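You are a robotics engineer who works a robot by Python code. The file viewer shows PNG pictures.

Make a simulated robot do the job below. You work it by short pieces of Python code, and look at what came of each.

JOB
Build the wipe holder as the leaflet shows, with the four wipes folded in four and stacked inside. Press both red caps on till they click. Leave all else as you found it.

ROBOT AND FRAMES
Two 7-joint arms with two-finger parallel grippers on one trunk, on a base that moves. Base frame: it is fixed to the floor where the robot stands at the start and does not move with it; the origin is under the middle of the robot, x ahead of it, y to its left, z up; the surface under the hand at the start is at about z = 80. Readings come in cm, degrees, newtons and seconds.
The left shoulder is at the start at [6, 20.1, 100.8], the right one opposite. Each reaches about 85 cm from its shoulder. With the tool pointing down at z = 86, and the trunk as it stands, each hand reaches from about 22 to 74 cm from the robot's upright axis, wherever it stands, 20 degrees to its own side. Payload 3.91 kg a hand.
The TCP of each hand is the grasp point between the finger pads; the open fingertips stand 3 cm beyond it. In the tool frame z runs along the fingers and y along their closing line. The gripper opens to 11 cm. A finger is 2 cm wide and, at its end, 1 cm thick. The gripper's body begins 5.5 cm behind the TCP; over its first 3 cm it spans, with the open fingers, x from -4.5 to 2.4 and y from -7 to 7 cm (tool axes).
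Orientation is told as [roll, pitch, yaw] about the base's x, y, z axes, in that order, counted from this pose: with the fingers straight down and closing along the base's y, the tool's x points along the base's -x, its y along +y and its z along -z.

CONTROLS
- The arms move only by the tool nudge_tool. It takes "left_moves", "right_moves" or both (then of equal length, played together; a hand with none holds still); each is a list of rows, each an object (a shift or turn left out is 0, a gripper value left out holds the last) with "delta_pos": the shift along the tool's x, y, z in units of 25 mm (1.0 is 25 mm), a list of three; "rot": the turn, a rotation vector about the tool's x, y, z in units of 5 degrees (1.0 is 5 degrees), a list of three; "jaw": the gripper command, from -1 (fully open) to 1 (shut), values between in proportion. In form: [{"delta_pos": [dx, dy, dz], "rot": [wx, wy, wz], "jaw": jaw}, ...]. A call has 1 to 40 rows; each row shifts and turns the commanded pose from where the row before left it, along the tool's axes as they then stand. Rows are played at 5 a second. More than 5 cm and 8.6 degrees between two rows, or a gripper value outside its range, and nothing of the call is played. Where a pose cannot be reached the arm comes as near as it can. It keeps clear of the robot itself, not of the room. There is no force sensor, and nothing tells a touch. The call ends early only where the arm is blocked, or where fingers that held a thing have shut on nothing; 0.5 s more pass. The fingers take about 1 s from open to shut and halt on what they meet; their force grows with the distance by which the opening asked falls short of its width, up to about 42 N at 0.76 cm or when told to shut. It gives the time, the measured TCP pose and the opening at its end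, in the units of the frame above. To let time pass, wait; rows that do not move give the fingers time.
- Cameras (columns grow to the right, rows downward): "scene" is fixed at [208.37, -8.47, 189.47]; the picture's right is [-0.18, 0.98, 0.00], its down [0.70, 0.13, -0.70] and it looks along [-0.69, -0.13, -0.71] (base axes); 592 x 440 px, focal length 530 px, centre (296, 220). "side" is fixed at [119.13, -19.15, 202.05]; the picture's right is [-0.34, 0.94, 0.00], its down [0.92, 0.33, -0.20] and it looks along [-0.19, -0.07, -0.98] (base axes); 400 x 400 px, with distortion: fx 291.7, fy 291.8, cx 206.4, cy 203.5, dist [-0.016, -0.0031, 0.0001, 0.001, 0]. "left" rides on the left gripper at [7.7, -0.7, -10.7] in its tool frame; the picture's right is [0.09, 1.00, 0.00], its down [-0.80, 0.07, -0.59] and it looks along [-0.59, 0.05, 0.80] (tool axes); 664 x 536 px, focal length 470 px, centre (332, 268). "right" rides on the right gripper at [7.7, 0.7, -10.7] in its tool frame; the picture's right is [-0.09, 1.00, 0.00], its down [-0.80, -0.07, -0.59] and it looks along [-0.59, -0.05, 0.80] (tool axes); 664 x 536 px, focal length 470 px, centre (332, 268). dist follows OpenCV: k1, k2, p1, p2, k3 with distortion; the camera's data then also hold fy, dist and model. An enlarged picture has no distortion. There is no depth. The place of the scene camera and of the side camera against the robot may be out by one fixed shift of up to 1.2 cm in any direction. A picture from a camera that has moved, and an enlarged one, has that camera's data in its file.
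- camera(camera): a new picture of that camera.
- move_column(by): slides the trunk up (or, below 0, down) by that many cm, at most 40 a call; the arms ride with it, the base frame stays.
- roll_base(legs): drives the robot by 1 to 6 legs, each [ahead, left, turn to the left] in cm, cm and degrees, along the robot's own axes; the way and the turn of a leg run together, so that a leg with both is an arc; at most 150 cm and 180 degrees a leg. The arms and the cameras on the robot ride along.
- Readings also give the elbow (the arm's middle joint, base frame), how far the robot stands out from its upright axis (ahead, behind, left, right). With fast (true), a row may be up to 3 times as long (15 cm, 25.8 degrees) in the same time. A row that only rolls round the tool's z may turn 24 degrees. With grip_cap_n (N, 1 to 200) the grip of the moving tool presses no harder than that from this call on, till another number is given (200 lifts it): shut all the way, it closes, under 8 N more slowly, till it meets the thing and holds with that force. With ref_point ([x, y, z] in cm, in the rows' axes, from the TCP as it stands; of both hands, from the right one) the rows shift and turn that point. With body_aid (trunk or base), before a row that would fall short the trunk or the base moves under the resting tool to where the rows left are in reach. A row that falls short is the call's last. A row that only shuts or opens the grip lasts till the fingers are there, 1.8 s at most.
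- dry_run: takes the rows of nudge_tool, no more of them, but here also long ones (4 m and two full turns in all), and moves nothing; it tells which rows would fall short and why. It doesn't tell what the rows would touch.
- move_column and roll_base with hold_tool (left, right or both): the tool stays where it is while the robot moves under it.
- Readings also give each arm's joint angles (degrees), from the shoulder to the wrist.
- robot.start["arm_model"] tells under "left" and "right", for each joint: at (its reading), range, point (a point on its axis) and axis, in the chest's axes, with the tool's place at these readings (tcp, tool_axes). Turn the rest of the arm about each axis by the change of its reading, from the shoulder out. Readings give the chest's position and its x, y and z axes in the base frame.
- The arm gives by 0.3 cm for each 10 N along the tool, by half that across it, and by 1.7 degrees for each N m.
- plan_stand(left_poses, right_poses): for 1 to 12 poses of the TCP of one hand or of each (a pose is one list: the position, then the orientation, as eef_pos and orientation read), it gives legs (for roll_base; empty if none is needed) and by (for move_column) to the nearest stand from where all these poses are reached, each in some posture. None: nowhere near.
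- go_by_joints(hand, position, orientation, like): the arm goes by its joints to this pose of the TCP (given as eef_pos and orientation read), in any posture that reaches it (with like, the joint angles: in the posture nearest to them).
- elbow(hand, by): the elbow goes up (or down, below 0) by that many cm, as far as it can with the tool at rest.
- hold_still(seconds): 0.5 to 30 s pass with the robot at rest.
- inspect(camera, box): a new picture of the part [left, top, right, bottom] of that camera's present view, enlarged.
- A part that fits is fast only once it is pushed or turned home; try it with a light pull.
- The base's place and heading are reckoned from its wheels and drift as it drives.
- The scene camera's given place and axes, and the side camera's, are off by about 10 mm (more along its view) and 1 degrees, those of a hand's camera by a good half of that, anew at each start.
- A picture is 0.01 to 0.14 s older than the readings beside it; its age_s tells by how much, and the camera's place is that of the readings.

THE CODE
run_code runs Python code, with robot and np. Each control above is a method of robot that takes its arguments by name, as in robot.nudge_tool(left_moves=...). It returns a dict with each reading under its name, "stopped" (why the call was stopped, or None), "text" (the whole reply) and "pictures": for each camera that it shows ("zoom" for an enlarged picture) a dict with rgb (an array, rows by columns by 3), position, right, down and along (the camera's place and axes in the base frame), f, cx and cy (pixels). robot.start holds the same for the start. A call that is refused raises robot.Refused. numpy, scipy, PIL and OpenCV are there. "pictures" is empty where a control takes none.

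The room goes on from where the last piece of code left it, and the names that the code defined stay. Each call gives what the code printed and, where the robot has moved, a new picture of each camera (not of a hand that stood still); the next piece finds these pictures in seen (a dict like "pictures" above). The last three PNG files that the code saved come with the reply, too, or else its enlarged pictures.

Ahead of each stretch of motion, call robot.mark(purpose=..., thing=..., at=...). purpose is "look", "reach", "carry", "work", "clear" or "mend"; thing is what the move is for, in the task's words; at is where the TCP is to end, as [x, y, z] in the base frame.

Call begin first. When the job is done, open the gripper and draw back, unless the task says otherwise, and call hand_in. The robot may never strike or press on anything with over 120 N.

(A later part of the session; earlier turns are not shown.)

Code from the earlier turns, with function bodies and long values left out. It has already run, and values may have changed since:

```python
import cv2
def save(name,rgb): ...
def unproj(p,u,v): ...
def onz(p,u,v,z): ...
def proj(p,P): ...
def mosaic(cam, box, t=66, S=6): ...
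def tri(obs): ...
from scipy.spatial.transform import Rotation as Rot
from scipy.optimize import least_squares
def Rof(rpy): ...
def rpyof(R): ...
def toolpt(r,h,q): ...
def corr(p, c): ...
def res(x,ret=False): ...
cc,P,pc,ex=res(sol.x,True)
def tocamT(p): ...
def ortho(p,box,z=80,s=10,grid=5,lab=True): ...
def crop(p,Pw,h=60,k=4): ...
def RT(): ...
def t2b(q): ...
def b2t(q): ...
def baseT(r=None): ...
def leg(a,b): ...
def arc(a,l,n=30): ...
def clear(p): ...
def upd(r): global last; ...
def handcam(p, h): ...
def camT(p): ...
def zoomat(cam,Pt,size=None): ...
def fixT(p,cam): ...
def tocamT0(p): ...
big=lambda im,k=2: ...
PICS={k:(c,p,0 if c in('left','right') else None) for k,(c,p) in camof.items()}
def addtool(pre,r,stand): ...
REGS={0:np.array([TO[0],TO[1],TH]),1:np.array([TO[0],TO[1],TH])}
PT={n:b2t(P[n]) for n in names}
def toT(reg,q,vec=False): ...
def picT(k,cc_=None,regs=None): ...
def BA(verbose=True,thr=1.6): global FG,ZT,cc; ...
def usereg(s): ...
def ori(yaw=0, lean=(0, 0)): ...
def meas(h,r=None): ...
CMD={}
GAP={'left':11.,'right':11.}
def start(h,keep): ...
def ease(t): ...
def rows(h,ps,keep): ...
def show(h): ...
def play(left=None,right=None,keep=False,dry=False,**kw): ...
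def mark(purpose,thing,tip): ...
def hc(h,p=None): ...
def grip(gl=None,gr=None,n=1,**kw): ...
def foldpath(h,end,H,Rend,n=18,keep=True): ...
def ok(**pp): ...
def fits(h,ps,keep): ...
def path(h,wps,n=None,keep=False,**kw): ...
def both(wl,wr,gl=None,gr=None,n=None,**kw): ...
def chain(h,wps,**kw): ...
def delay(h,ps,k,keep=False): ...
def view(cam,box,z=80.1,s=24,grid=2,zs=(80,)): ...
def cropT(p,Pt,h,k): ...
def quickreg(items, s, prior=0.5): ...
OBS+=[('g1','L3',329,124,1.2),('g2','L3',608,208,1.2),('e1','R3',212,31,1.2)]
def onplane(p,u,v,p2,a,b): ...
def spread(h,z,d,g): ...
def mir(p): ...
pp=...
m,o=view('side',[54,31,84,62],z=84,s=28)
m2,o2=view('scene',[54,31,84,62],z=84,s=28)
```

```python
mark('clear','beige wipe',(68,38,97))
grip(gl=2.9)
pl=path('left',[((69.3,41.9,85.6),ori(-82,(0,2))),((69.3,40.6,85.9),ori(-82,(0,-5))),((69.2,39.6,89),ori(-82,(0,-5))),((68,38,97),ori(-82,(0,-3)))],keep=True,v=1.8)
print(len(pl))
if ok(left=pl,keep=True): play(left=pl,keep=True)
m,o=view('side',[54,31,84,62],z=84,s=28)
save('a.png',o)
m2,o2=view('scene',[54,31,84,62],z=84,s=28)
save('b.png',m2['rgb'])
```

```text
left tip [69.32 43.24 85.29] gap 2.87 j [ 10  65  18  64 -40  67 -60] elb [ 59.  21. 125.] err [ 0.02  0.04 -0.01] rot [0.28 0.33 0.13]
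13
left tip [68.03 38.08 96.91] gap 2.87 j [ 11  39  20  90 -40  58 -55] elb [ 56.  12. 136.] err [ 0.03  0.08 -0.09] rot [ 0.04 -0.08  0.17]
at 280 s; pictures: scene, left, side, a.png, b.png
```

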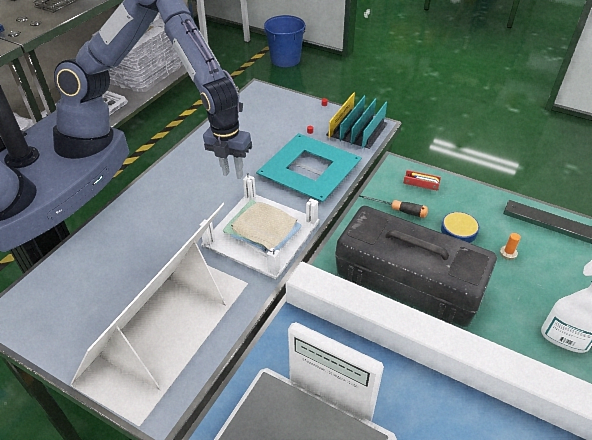

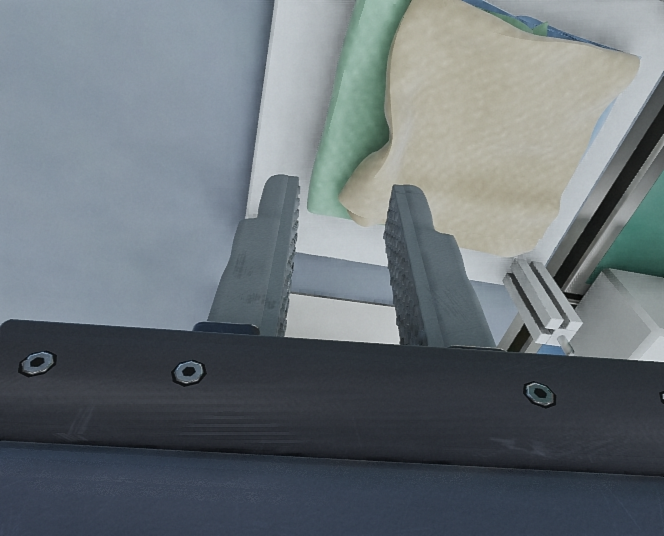

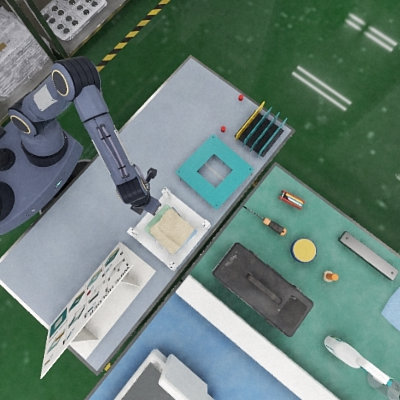

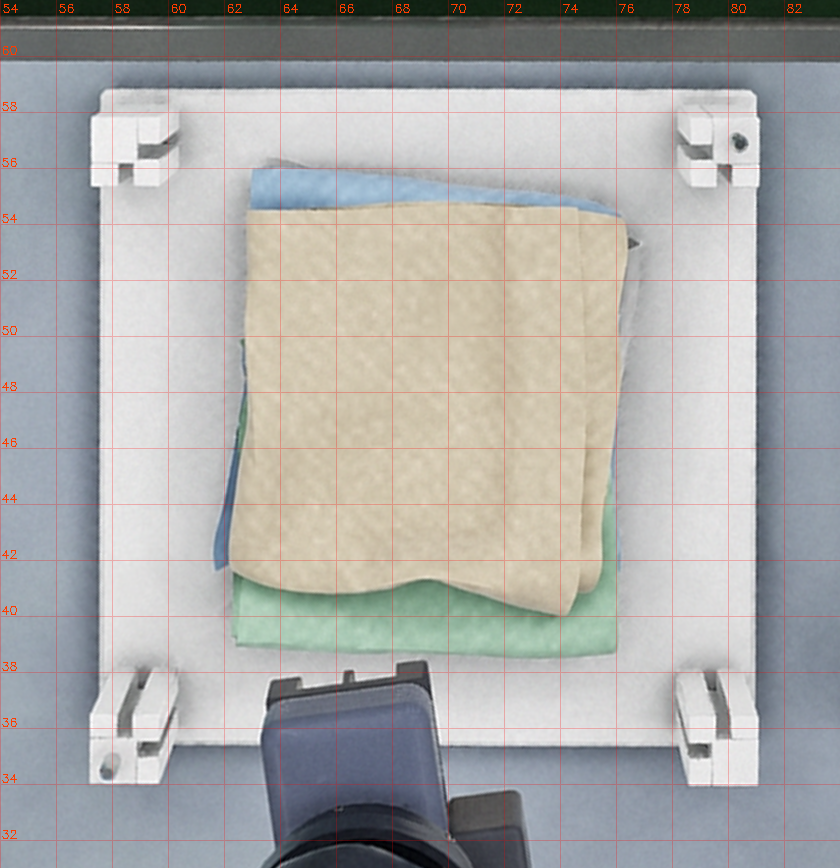

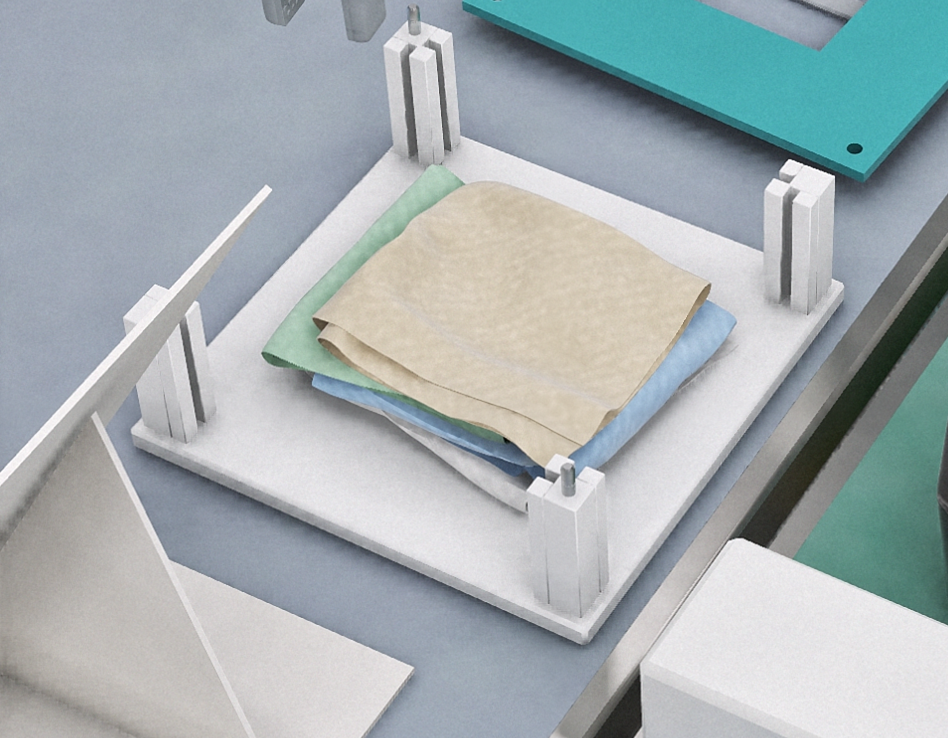

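```python
MS,_=view('side',[52,30,86,62],z=89,s=10,zs=(80,))
MC,_=view('scene',[52,30,86,62],z=90,s=10,zs=(80,))
posts={'FL':(58.5,36,88.2),'FR':(79.7,36,88.2),'BL':(58.5,57.2,88.2),'BR':(79.7,57.2,88.2)}
def tile(p,Pw,h=40,k=6,g=10):
    u,v=proj(p,Pw); u=int(round(u)); v=int(round(v))
    im=crop(p,Pw,h,k).copy()
    for x in range((u-h)//g*g+g,u+h,g):
        X=int((x-(u-h)+0.5)*k); cv2.line(im,(X,0),(X,6),(255,0,0),1)
        if x%(2*g)==0: cv2.putText(im,str(x),(X-12,18),0,0.4,(255,0,0),1)
    for y in range((v-h)//g*g+g,v+h,g):
        Y=int((y-(v-h)+0.5)*k); cv2.line(im,(0,Y),(6,Y),(255,0,0),1)
        if y%(2*g)==0: cv2.putText(im,str(y),(8,Y+4),0,0.4,(255,0,0),1)
    return im
T=[ortho(MS,[p[0]-3,p[1]-3,p[0]+3,p[1]+3],88.2,80,1) for p in posts.values()]
T=[t[:480,:480] for t in T]
save('a.png',np.vstack([np.hstack([T[2],T[3]]),np.hstack([T[0],T[1]])]))
T=[tile(MC,p,60,4) for p in posts.values()]
save('b.png',np.vstack([np.hstack([T[2],T[3]]),np.hstack([T[0],T[1]])]))
print(MS['position'],MC['position'],MS['f'],MC['f'])
print({k:v.round(2) for k,v in PT.items()})
```

```text
[ 70.54  65.66 201.07] [152.17 104.78 187.7 ] 1750.1999999999998 3181.2000000000003
{'b1': array([42.09,  2.09, 80.07]), 'b2': array([42.88, 30.19, 80.07]), 'b3': array([70.91, 29.76, 80.08]), 'b4': array([70.17,  1.67, 80.08]), 'cap1': array([ 3.42, 32.59, 81.89]), 'cap2': array([20.5 , 35.92, 81.69]), 'e1': array([106.15,  26.91,  80.21]), 'e2': array([129.01,  21.71,  80.27]), 'f1': array([10.08, 48.94, -0.01]), 'f2': array([15.02, 43.92, -0.02]), 'f3': array([ 2.86, 93.21, -0.01]), 'fl1': array([  20.53, -104.7 ,   -0.16]), 'fl2': array([  29.35, -104.66,   -0.01]), 'g1': array([78.98, 10.93, 80.14]), 'g2': array([92.55, 21.09, 80.28]), 'h1': array([26.92, 35.28, 82.  ]), 'h2': array([28.26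, 56.63, 82.  ]), 'h3': array([49.64, 55.15, 82.  ]), 'h4': array([48.21, 33.82, 81.99]), 'lf': array([ 85.79,  48.68, 106.45]), 'lf2': array([127.7 ,  49.19, 106.61]), 'mat': array([ 1.34, 59.79, 79.98]), 'pin1': array([58.44, 35.99, 89.57]), 'pin2': array([79.62, 57.2 , 89.56]), 'st1': array([85.8 , 52.89, 80.48]), 'st2': array([127.7 ,  53.42,  80.42]), 't3': array([ 2.34, 55.43, 87.59]), 'tab_nl': array([-0.05, 61.05, 79.65]), 'tab_nr': array([ 0.03,  0.13, 79.68]), 'w1': array([ 8.15,  2.08, 80.05]), 'w2': array([ 8.95, 30.24, 80.07]), 'w3': array([36.96, 29.94, 80.08]), 'w4': array([36.21,  1.76, 80.07]), 'y1': array([ 2.43, 43.48, 87.45])}
at 280 s; pictures: a.png, b.png
```

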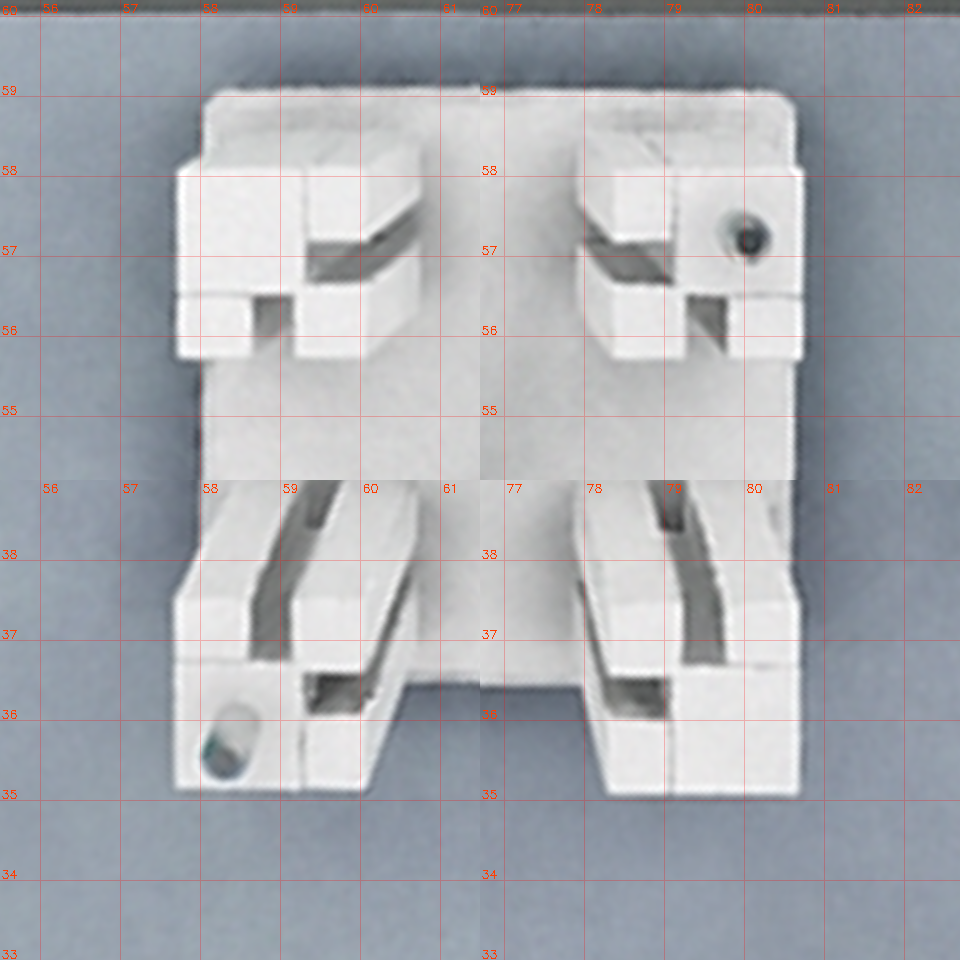

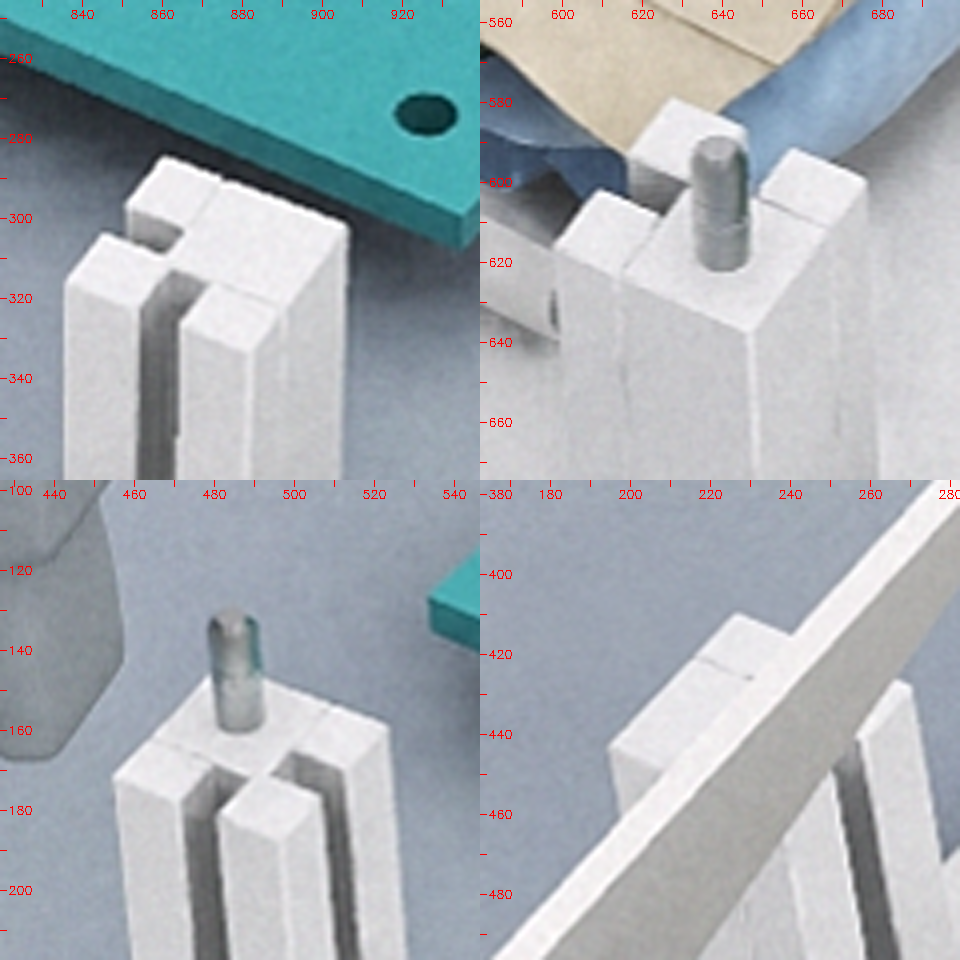

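```python
MS2,o=view('side',[0,29,25,59],z=87.5,s=32,zs=(80,),grid=1)
MC2,_=view('scene',[0,29,25,59],z=88,s=10,zs=(80,))
save('a.png',o); save('b.png',big(MC2['rgb'],2)); print(MC2['rgb'].shape)
print([o for o in OBS if o[0] in('pin1','pin2')]); print({k:(v[0],v[2]) for k,v in PICS.items()}); print(cc,REGS)
```

```text
(516, 708, 3)
[('pin1', 'S0', 990.6666666666666, 862.6666666666666, 2.5), ('pin1', 'C0', 1487.6923076923076, 620.0, 2.5), ('pin2', 'S0', 1029.3333333333333, 1326.6666666666667, 2.5), ('pin2', 'C0', 1641.5384615384614, 1078.4615384615383, 2.5), ('pin1', 'R1', 1300, 857, 2.5)]
{'S0': ('side', None), 'S1': ('side', None), 'C0': ('scene', None), 'C1': ('scene', None), 'R0': ('right', 0), 'L0': ('left', 0), 'R1': ('right', 1), 'L1': ('left', 1), 'Z1leftside': ('side', None), 'Z1leftscene': ('scene', None), 'Z1rightside': ('side', None), 'Z1rightscene': ('scene', None), 'L2': ('left', 1), 'R2': ('right', 1), 'L3': ('left', 2), 'R3': ('right', 2)}
{'side': array([-0.44, -0.49,  1.1 , -0.29,  0.31, -0.38]), 'scene': array([-0.31,  1.28,  1.23, -0.13, -0.33,  0.15]), 'right': array([-0.08, -0.39,  0.53, -0.18,  0.25, -0.4 ]), 'left': array([-0.36,  0.11,  0.16,  0.26, -0.26, -0.18])} {0: array([ 30.81, -59.54,  -0.32]), 1: array([ 30.88, -59.36,  -0.32]), 2: array([ 30.72, -59.15,  -0.32]), 3: array([ 30.73, -58.41,  -0.33])}
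at 280 s; pictures: a.png, b.png
```

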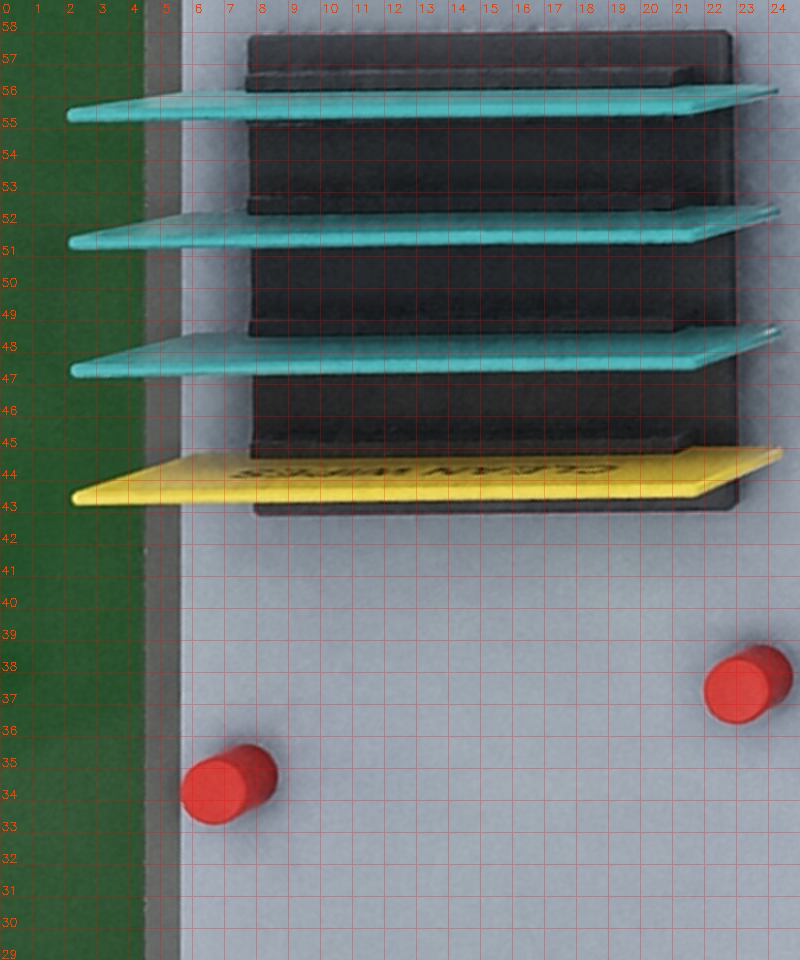

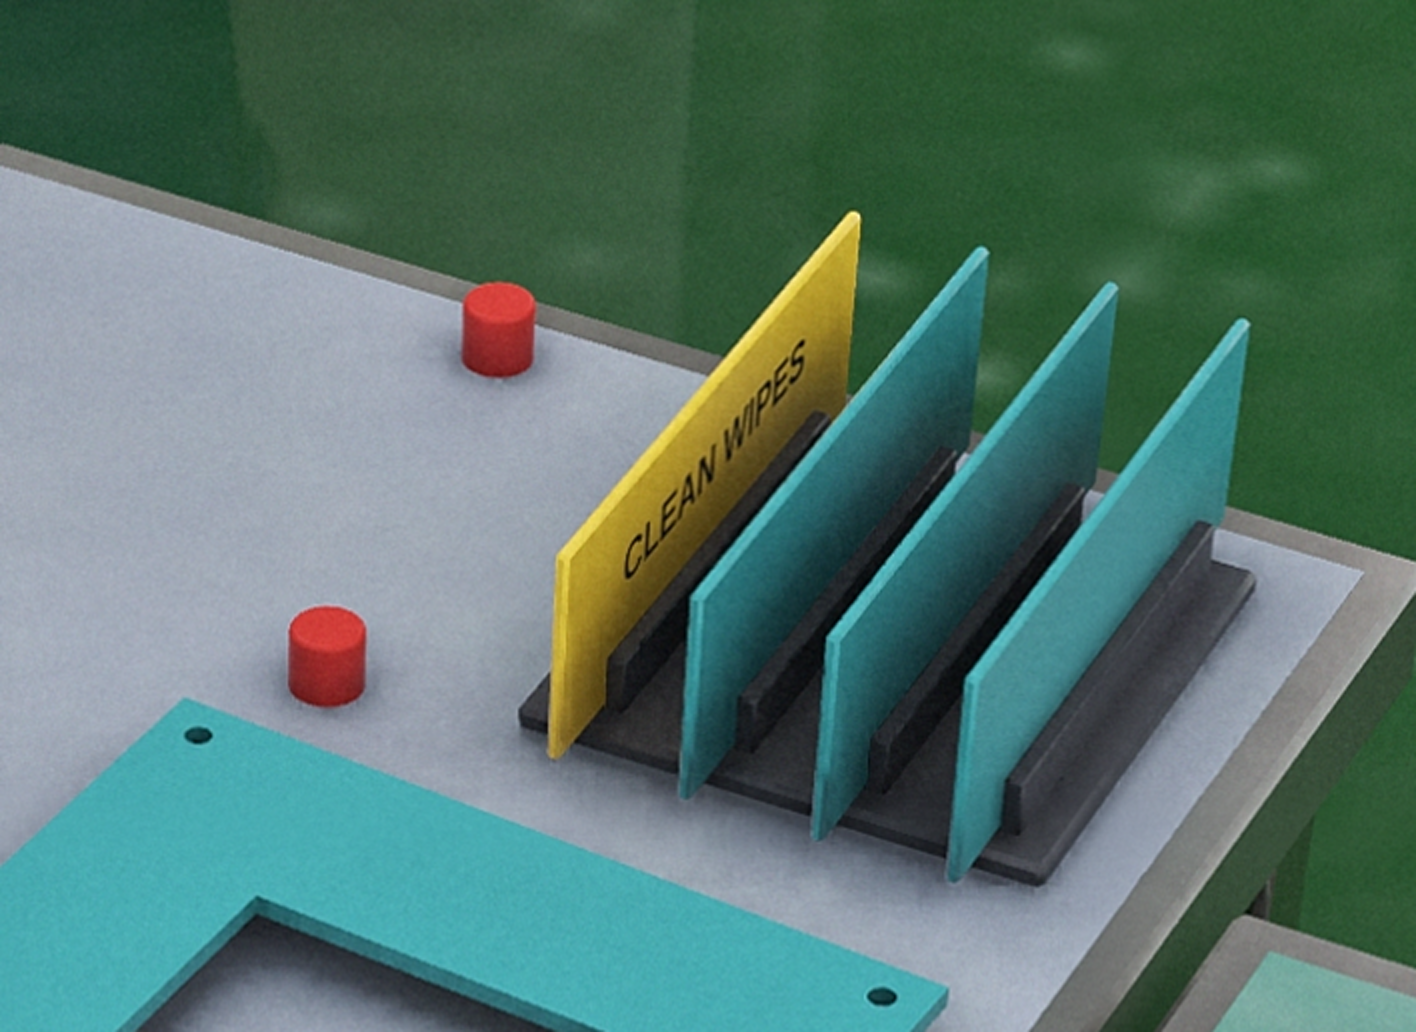

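```python
T=[tile(MC2,(21.6,v,81.8),40,6) for v in (43.7,47.7,51.7,55.7)]
save('a.png',np.vstack([np.hstack(T[:2]),np.hstack(T[2:])]))
T=[tile(MS2,(21.6,v,84),40,6) for v in (43.7,47.7,51.7,55.7)]
save('b.png',np.vstack([np.hstack(T[:2]),np.hstack(T[2:])]))
pl_=hc('left'); 
z=zoomat('left',(79.6,56.9,86),130); save('c.png',z['rgb']); print(z['rgb'].shape,z['f'])
```

```text
(536, 664, 3) 2401.1
at 280 s; pictures: a.png, b.png, c.png
```

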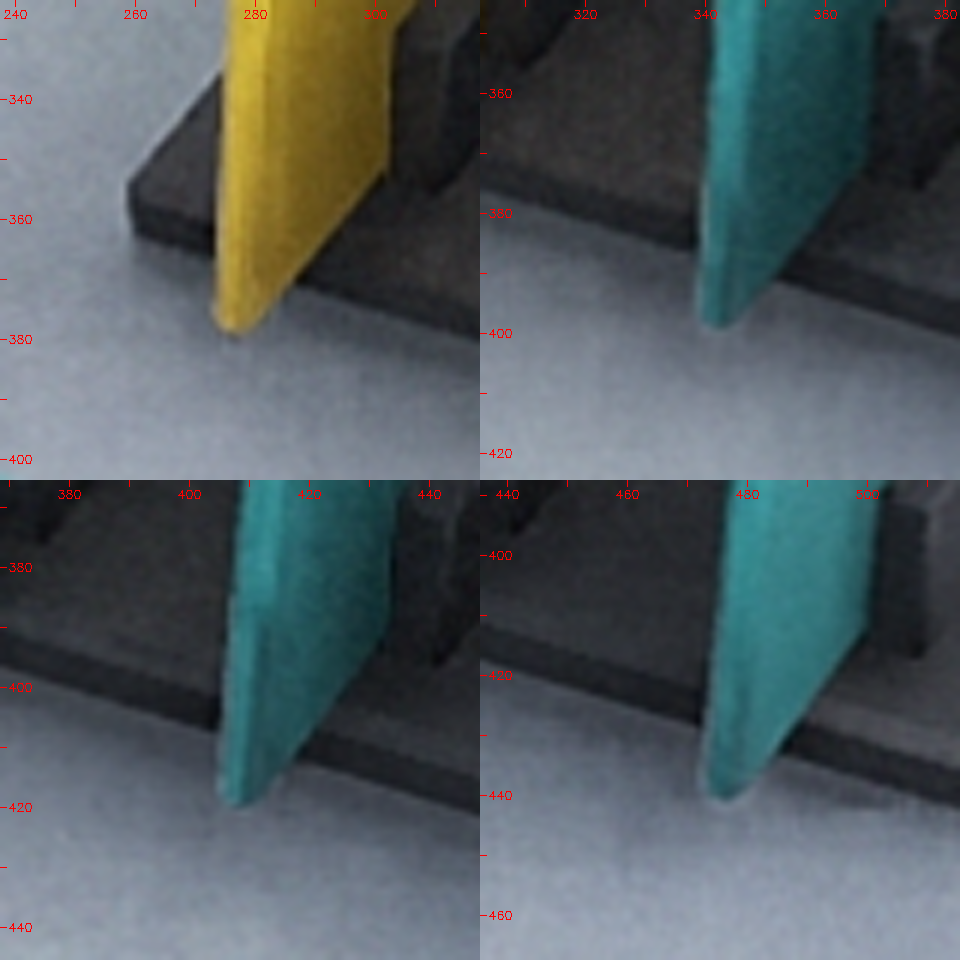

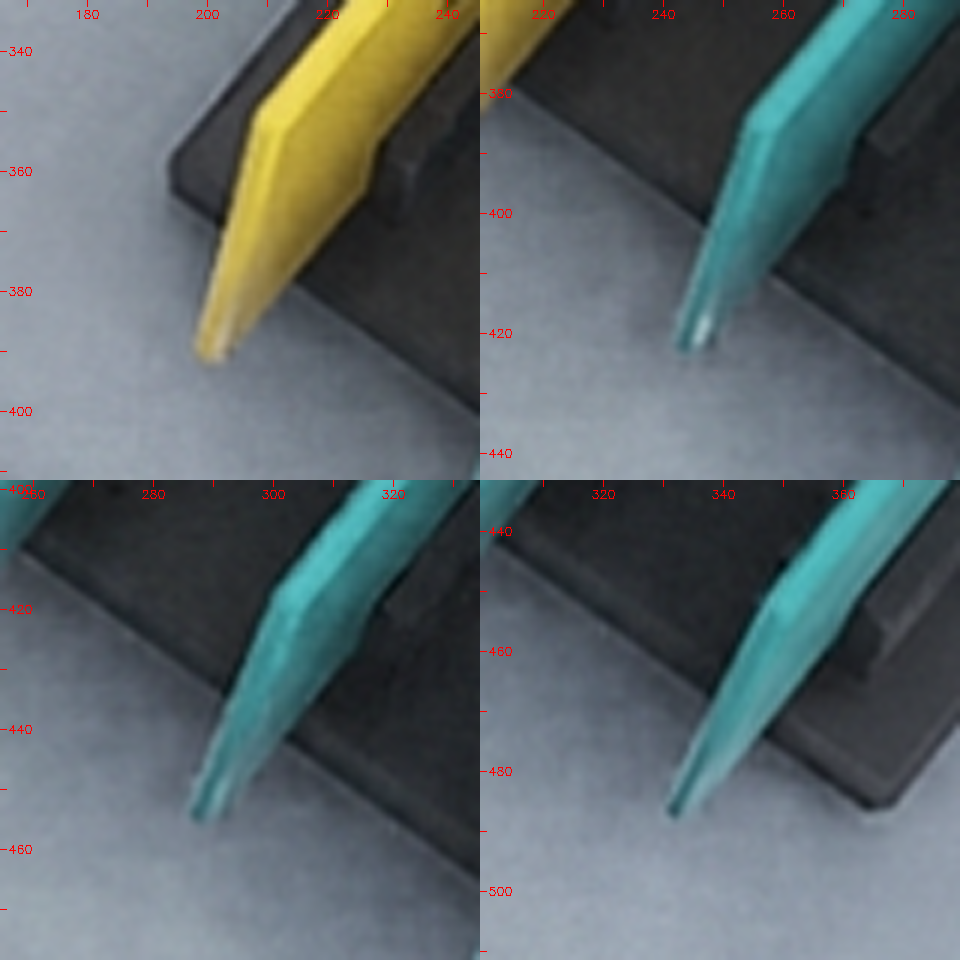

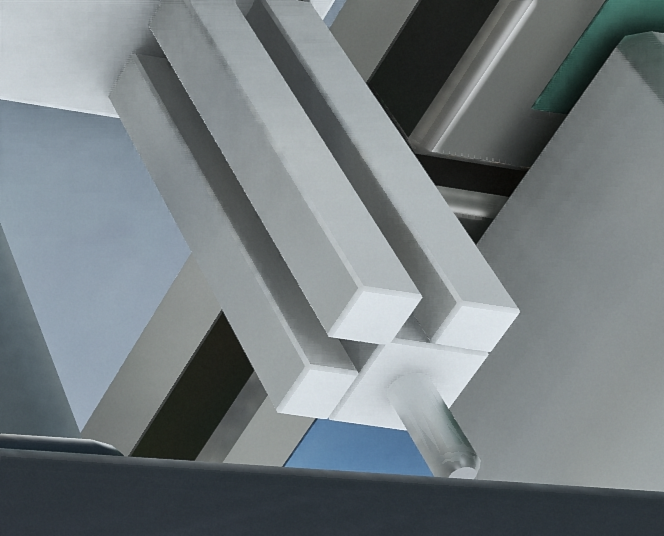

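```python
ZL4=z; q=hc('left',z)
for n,(a,b) in dict(i1=(363,287),i2=(421,294),i3=(389,343),i4=(329,336),r1=(463,302),r2=(520,311),r3=(489,351),r4=(431,343),l1=(308,365),l2=(357,371),l3=(329,419),l4=(277,412),pinb=(412,389),pint=(463,473)).items():
    print(n,onz(q,a,b,88.2 if n!='pint' else 89.6)-[69.2,46.6,0])
from scipy.ndimage import map_coordinates, gaussian_filter
def holder_boxes(a=9.1,b=10.04,c=10.56,d=11.5,e=9.9,zt=88.2,z0=81.07):
    B=[((-12,12),(-12,12),(80.07,z0))]
    for sx in(-1,1):
        for sy in(-1,1):
            for (x,y) in (((e,d),(e,d)),((a,e),(c,d)),((c,d),(a,e)),((a,b),(a,b))):
                B.append((tuple(sorted((sx*x[0],sx*x[1]))),tuple(sorted((sy*y[0],sy*y[1]))),(z0,zt)))
    return np.array(B)
def holder_edges(a=9.1,b=10.04,c=10.56,d=11.5,e=9.9,zt=88.2,z0=81.07,vert=True):
    E=[]
    for sx in(-1,1):
        for sy in(-1,1):
            out=[(d,d),(a,d),(a,c),(e,c),(e,b),(a,b),(a,a),(b,a),(b,e),(c,e),(c,a),(d,a)]
            for i in range(len(out)):
                p,q=out[i],out[(i+1)%len(out)]
                E.append(((sx*p[0],sy*p[1],zt),(sx*q[0],sy*q[1],zt)))
                if vert and i not in (3,4,8,9): E.append(((sx*p[0],sy*p[1],zt),(sx*p[0],sy*p[1],z0)))
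    return np.array(E,float)
HP=np.array([69.2,46.6,-0.1])
def H2T(X,hp=None):
    hp=HP if hp is None else hp
    return np.asarray(X,float)@Rot.from_euler('z',hp[2],degrees=True).as_matrix().T+[hp[0],hp[1],0]
def T2H(X,hp=None):
    hp=HP if hp is None else hp
    return (np.asarray(X,float)-[hp[0],hp[1],0])@Rot.from_euler('z',hp[2],degrees=True).as_matrix()
def hidden(o,X,B,eps=0.02):
    d=o-X; d=np.where(np.abs(d)<1e-9,1e-9,d); h=np.zeros(len(X),bool)
    for b in B:
        t1=(b[:,0]+eps-X)/d; t2=(b[:,1]-eps-X)/d
        lo=np.minimum(t1,t2).max(1); hi=np.maximum(t1,t2).min(1); h|=(hi>np.maximum(lo,0))&(lo<1)
    return h
def sample(E,step=0.1,m=0.12):
    X=[];D=[];I=[]
    for i,(p,q) in enumerate(E):
        L=np.linalg.norm(q-p)
        for s in np.arange(m,L-m+1e-6,step): X.append(p+(q-p)*s/L); D.append((q-p)/L); I.append(i)
    return np.array(X),np.array(D),np.array(I)
def overlay(p,Pw,X,h=40,k=8,cols=None):
    u,v=proj(p,Pw); u=int(round(u)); v=int(round(v)); im=crop(p,Pw,h,k).copy()
    for j,Xj in enumerate(X if isinstance(X,list) else [X]):
        uv=(proj(p,Xj)-[u-h,v-h]+0.5+OFF)*k-0.5
        for a,b in uv:
            if 0<=a<2*h*k and 0<=b<2*h*k: cv2.circle(im,(int(round(a)),int(round(b))),1,[(255,0,0),(0,0,255),(255,0,255)][j],-1)
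    return im
OFF=0.0
def hvis(p,step=0.1,**kw):
    X,D,I=sample(holder_edges(**kw),step); k=~hidden(T2H(p['position']),X,holder_boxes(**kw)); return H2T(X[k])
T=[overlay(MS,p,hvis(MS),30,8) for p in posts.values()]
save('a.png',np.vstack([np.hstack([T[2],T[3]]),np.hstack([T[0],T[1]])]))
T=[overlay(MC,p,hvis(MC),48,5) for p in posts.values()]
save('b.png',np.vstack([np.hstack([T[2],T[3]]),np.hstack([T[0],T[1]])]))
save('c.png',overlay(q,(79.6,57,87),hvis(q),250,2))
```

```text
i1 [ 8.92  8.9  88.2 ]
i2 [ 8.89  9.73 88.2 ]
i3 [ 9.79  9.77 88.2 ]
i4 [ 9.82  8.89 88.2 ]
r1 [ 8.92 10.36 88.2 ]
r2 [ 8.92 11.22 88.2 ]
r3 [ 9.67 11.2  88.2 ]
r4 [ 9.68 10.33 88.2 ]
l1 [10.37  8.88 88.2 ]
l2 [10.35  9.6  88.2 ]
l3 [11.27  9.68 88.2 ]
l4 [11.28  8.9  88.2 ]
pinb [10.53 10.53 88.2 ]
pint [10.63 10.66 89.6 ]
at 280 s; pictures: a.png, b.png, c.png
```

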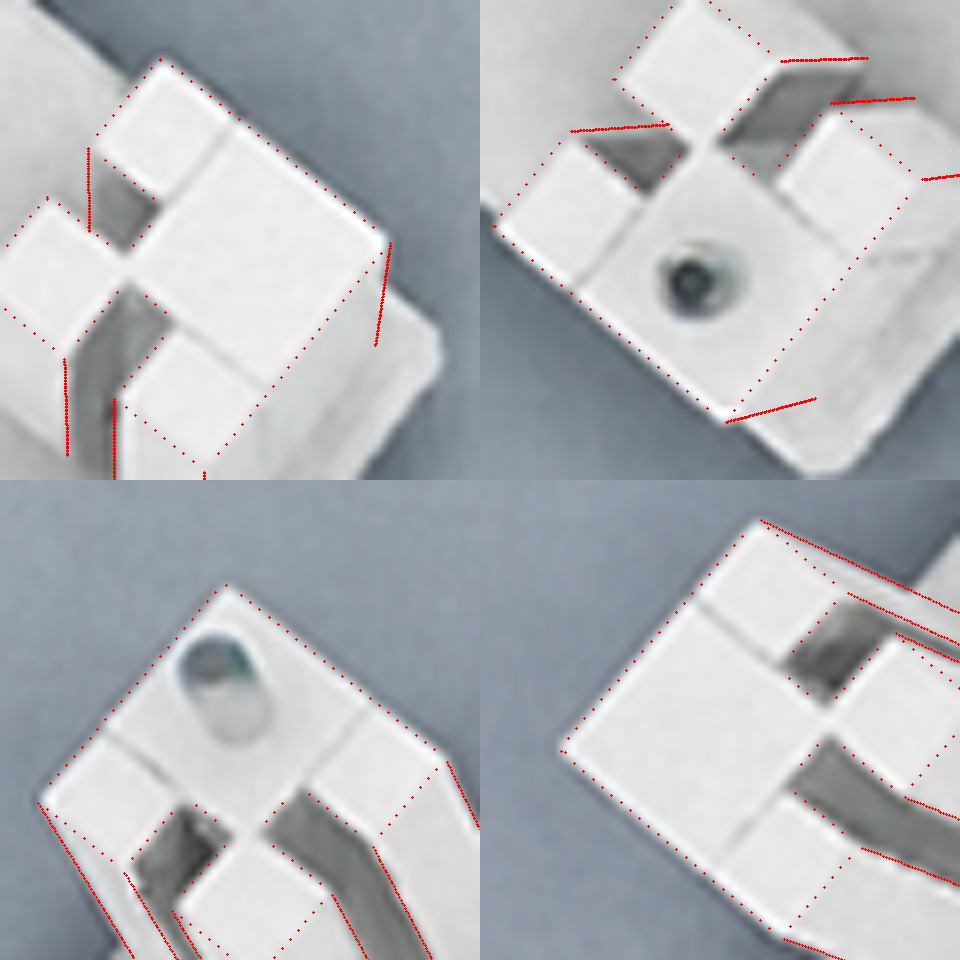

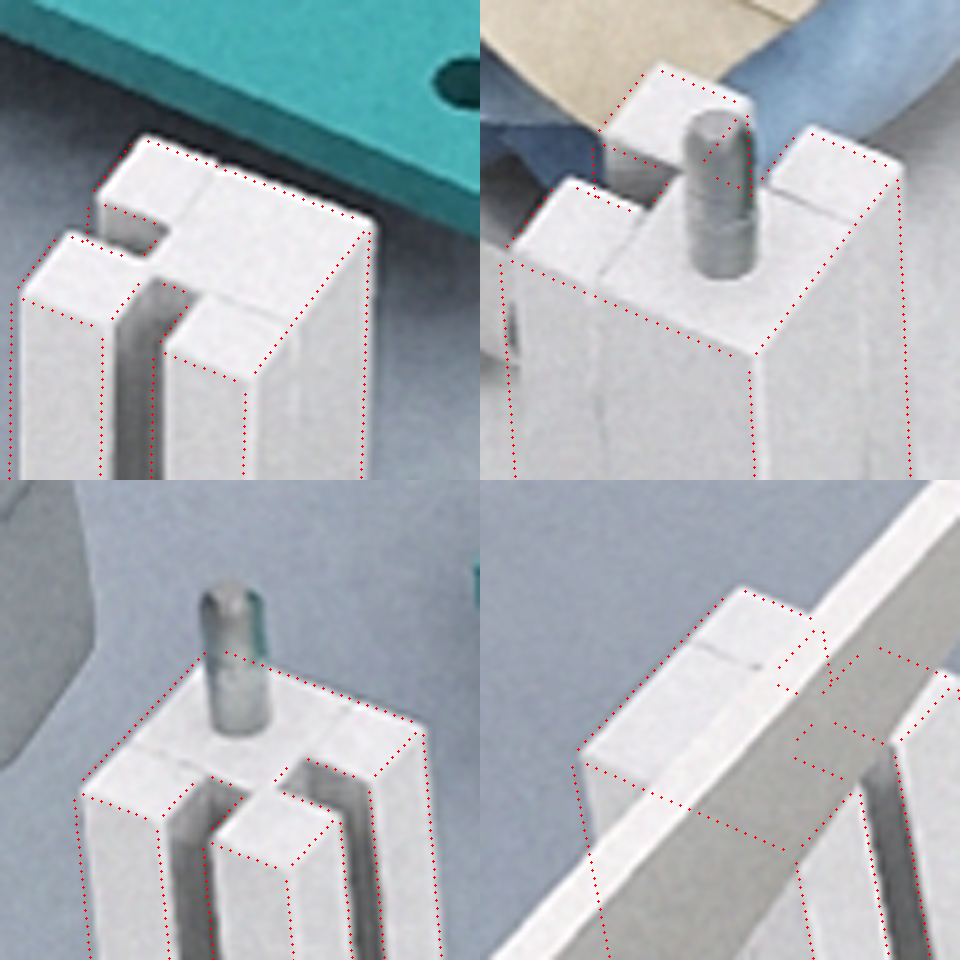

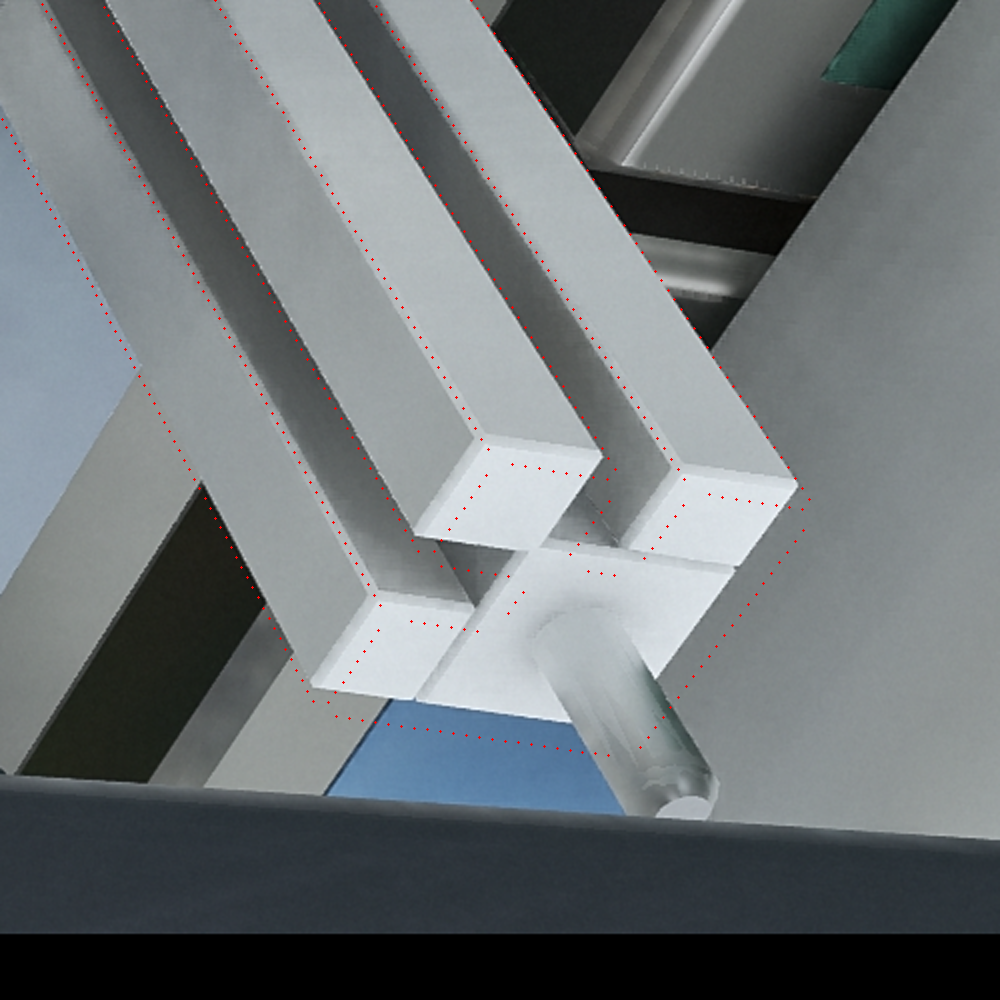

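```python
def match(p,X,D,r=2.5,sig=0.6,L=1.5,minc=4,img=None):
    """for model edge points X (dirs D): nearest strong edge along the normal. returns uv target, normal, weight"""
    im=p.get('_f')
    if im is None or p.get('_s')!=sig:
        im=cv2.GaussianBlur(p['rgb'].astype(np.float32),(0,0),sig); p['_f']=im; p['_s']=sig
    uv=proj(p,X); t=proj(p,X+0.01*D)-uv; t/=np.linalg.norm(t,axis=1)[:,None]+1e-12; n=np.stack([-t[:,1],t[:,0]],1)
    ds=min(0.25,r/10) if r<5 else r/20
    s=np.arange(-r-2*ds,r+2*ds+1e-6,ds); ls=np.linspace(-L,L,5)
    P=uv[:,None,None,:]+s[None,:,None,None]*n[:,None,None,:]+ls[None,None,:,None]*t[:,None,None,:]
    pr=np.stack([map_coordinates(im[...,c],[P[...,1],P[...,0]],order=3,mode='nearest') for c in range(3)],-1).mean(2)
    g=np.linalg.norm(pr[:,2:]-pr[:,:-2],axis=2)/(2*ds)/np.sqrt(3); s=s[1:-1]
    i=g.argmax(1); good=(i>0)&(i<len(s)-1); i=np.clip(i,1,len(s)-2); k=np.arange(len(X))
    a,b,c=g[k,i-1],g[k,i],g[k,i+1]; off=s[i]+ds*0.5*(a-c)/(a-2*b+c-1e-9)
    H,W=im.shape[:2]; good&=(b>minc)&(uv[:,0]>2)&(uv[:,0]<W-3)&(uv[:,1]>2)&(uv[:,1]<H-3)
    return uv+off[:,None]*n,n,good*np.minimum(b/(3*minc),1)
def hsample(p,step=0.12,**kw):
    X,D,I=sample(holder_edges(**kw),step,0.15); k=~hidden(T2H(p['position']),X,holder_boxes(**kw)); return k
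HM=dict(a=9.1,b=10.04,c=10.56,d=11.5,e=9.9,zt=88.1)
E0=holder_edges(**HM); X0,D0,I0=sample(E0,0.12,0.15); F0=np.linalg.norm(X0-E0[I0,0],axis=1)/np.linalg.norm(E0[I0,1]-E0[I0,0],axis=1)
def hpts(hm): E=holder_edges(**hm); return E[I0,0]+(E[I0,1]-E[I0,0])*F0[:,None]
def fit_fixed(MS,MC):
    keys=['a','b','c','d','e','zt']; x0=np.r_[HP,[HM[k] for k in keys],np.zeros(4)]; x=x0.copy()
    def un(x): return x[:3],dict(zip(keys,x[3:9])),[corr(MS,np.r_[0,0,0,x[9:11],0]),corr(MC,np.r_[0,0,0,x[11:13],0])]
    for it,r in enumerate((3,2,1.5,1.5)):
        hp,hm,cs=un(x); M=[]
        for c in cs:
            X=hpts(hm); k=~hidden(T2H(c['position'],hp),X,holder_boxes(**hm))&(X[:,2]>84)
            uv,n,w=match(c,H2T(X[k],hp),D0[k],r=r); M.append((k,uv,n,w))
        def f(x):
            hp,hm,cs=un(x); X=H2T(hpts(hm),hp)
            return np.concatenate([((proj(c,X[k])-uv)*n).sum(1)*w for c,(k,uv,n,w) in zip(cs,M)]+[x[9:13]/0.02])
        sol=least_squares(f,x,loss='cauchy',f_scale=0.4); x=sol.x
        print(np.round(x,3).tolist(),np.median(np.abs(sol.fun[sol.fun!=0])))
    return un(x)
hp,hm,(MSc,MCc)=fit_fixed(MS,MC)
```

```text
[69.206, 46.668, -0.085, 9.111, 10.027, 10.546, 11.477, 9.874, 88.538, 0.002, 0.003, 0.082, -0.009] 0.20911561619935318
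[69.197, 46.688, -0.083, 9.107, 10.022, 10.542, 11.471, 9.871, 88.598, 0.001, 0.01, 0.097, -0.002] 0.212871082377342
[69.194, 46.687, -0.086, 9.109, 10.023, 10.543, 11.472, 9.872, 88.578, 0.001, 0.012, 0.093, -0.001] 0.2067323687420527
[69.194, 46.687, -0.086, 9.109, 10.024, 10.543, 11.472, 9.872, 88.578, 0.001, 0.012, 0.093, -0.001] 0.20696950575947012
at 280 s; pictures: none, as the robot has not moved
```

```python
def rob(r,c=0.4): return np.sign(r)*c*np.sqrt(np.log1p((r/c)**2))
def fit_fixed(MS,MC):
    keys=['a','b','c','d','e','zt']; x0=np.r_[HP,[HM[k] for k in keys],np.zeros(4)]; x=x0.copy()
    def un(x): return x[:3],dict(zip(keys,x[3:9])),[corr(MS,np.r_[0,0,0,x[9:11],0]),corr(MC,np.r_[0,0,0,x[11:13],0])]
    for it,r in enumerate((3,2,1.5,1.5)):
        hp,hm,cs=un(x); M=[]
        for c in cs:
            X=hpts(hm); k=~hidden(T2H(c['position'],hp),X,holder_boxes(**hm))&(X[:,2]>84)
            uv,n,w=match(c,H2T(X[k],hp),D0[k],r=r); M.append((k,uv,n,w))
        def f(x):
            hp,hm,cs=un(x); X=H2T(hpts(hm),hp)
            return np.concatenate([rob(((proj(c,X[k])-uv)*n).sum(1))*w for c,(k,uv,n,w) in zip(cs,M)]+[x[9:13]/0.01])
        sol=least_squares(f,x); x=sol.x
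        print(np.round(x,3).tolist(),np.median(np.abs(sol.fun[sol.fun!=0])))
    return x,un(x)
xf,(hp,hm,(MSc,MCc))=fit_fixed(MS,MC)
HP=hp; HM=hm
def plate_pts(s=12.0,z=(80.07,81.07)):
    t=np.arange(-s,s,0.25); return H2T(np.array([[a,b,zz] for zz in z for a,b in [(x,s) for x in t]+[(x,-s) for x in t]+[(s,x) for x in t]+[(-s,x) for x in t]]))
def botpts(z0=81.07):
    X,D,I=sample(holder_edges(**dict(HM,zt=z0),vert=False),0.15,0.0); return H2T(X)
T=[overlay(MCc,np.array(p)-[0,0,4],[hvis(MCc,0.2,**HM),plate_pts(),botpts()],120,2) for p in posts.values()]
save('b.png',np.vstack([np.hstack([T[2],T[3]]),np.hstack([T[0],T[1]])]))
T=[overlay(MSc,np.array(p)-[0,0,3],[hvis(MSc,0.2,**HM),plate_pts(z=(81.07,)),botpts()],48,5) for p in posts.values()]
save('a.png',np.vstack([np.hstack([T[2],T[3]]),np.hstack([T[0],T[1]])]))
```

```text
[69.2, 46.641, -0.094, 9.127, 10.046, 10.564, 11.497, 9.893, 88.264, -0.001, 0.008, 0.009, -0.01] 0.2019773551318692
[69.199, 46.643, -0.091, 9.127, 10.046, 10.564, 11.496, 9.894, 88.272, -0.001, 0.009, 0.009, -0.01] 0.19963982114556522
[69.198, 46.642, -0.092, 9.127, 10.046, 10.564, 11.496, 9.894, 88.27, -0.001, 0.009, 0.009, -0.01] 0.19326352077589204
[69.198, 46.642, -0.092, 9.127, 10.046, 10.564, 11.496, 9.894, 88.269, -0.001, 0.009, 0.009, -0.01] 0.19293185077844346
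at 280 s; pictures: b.png, a.png
```

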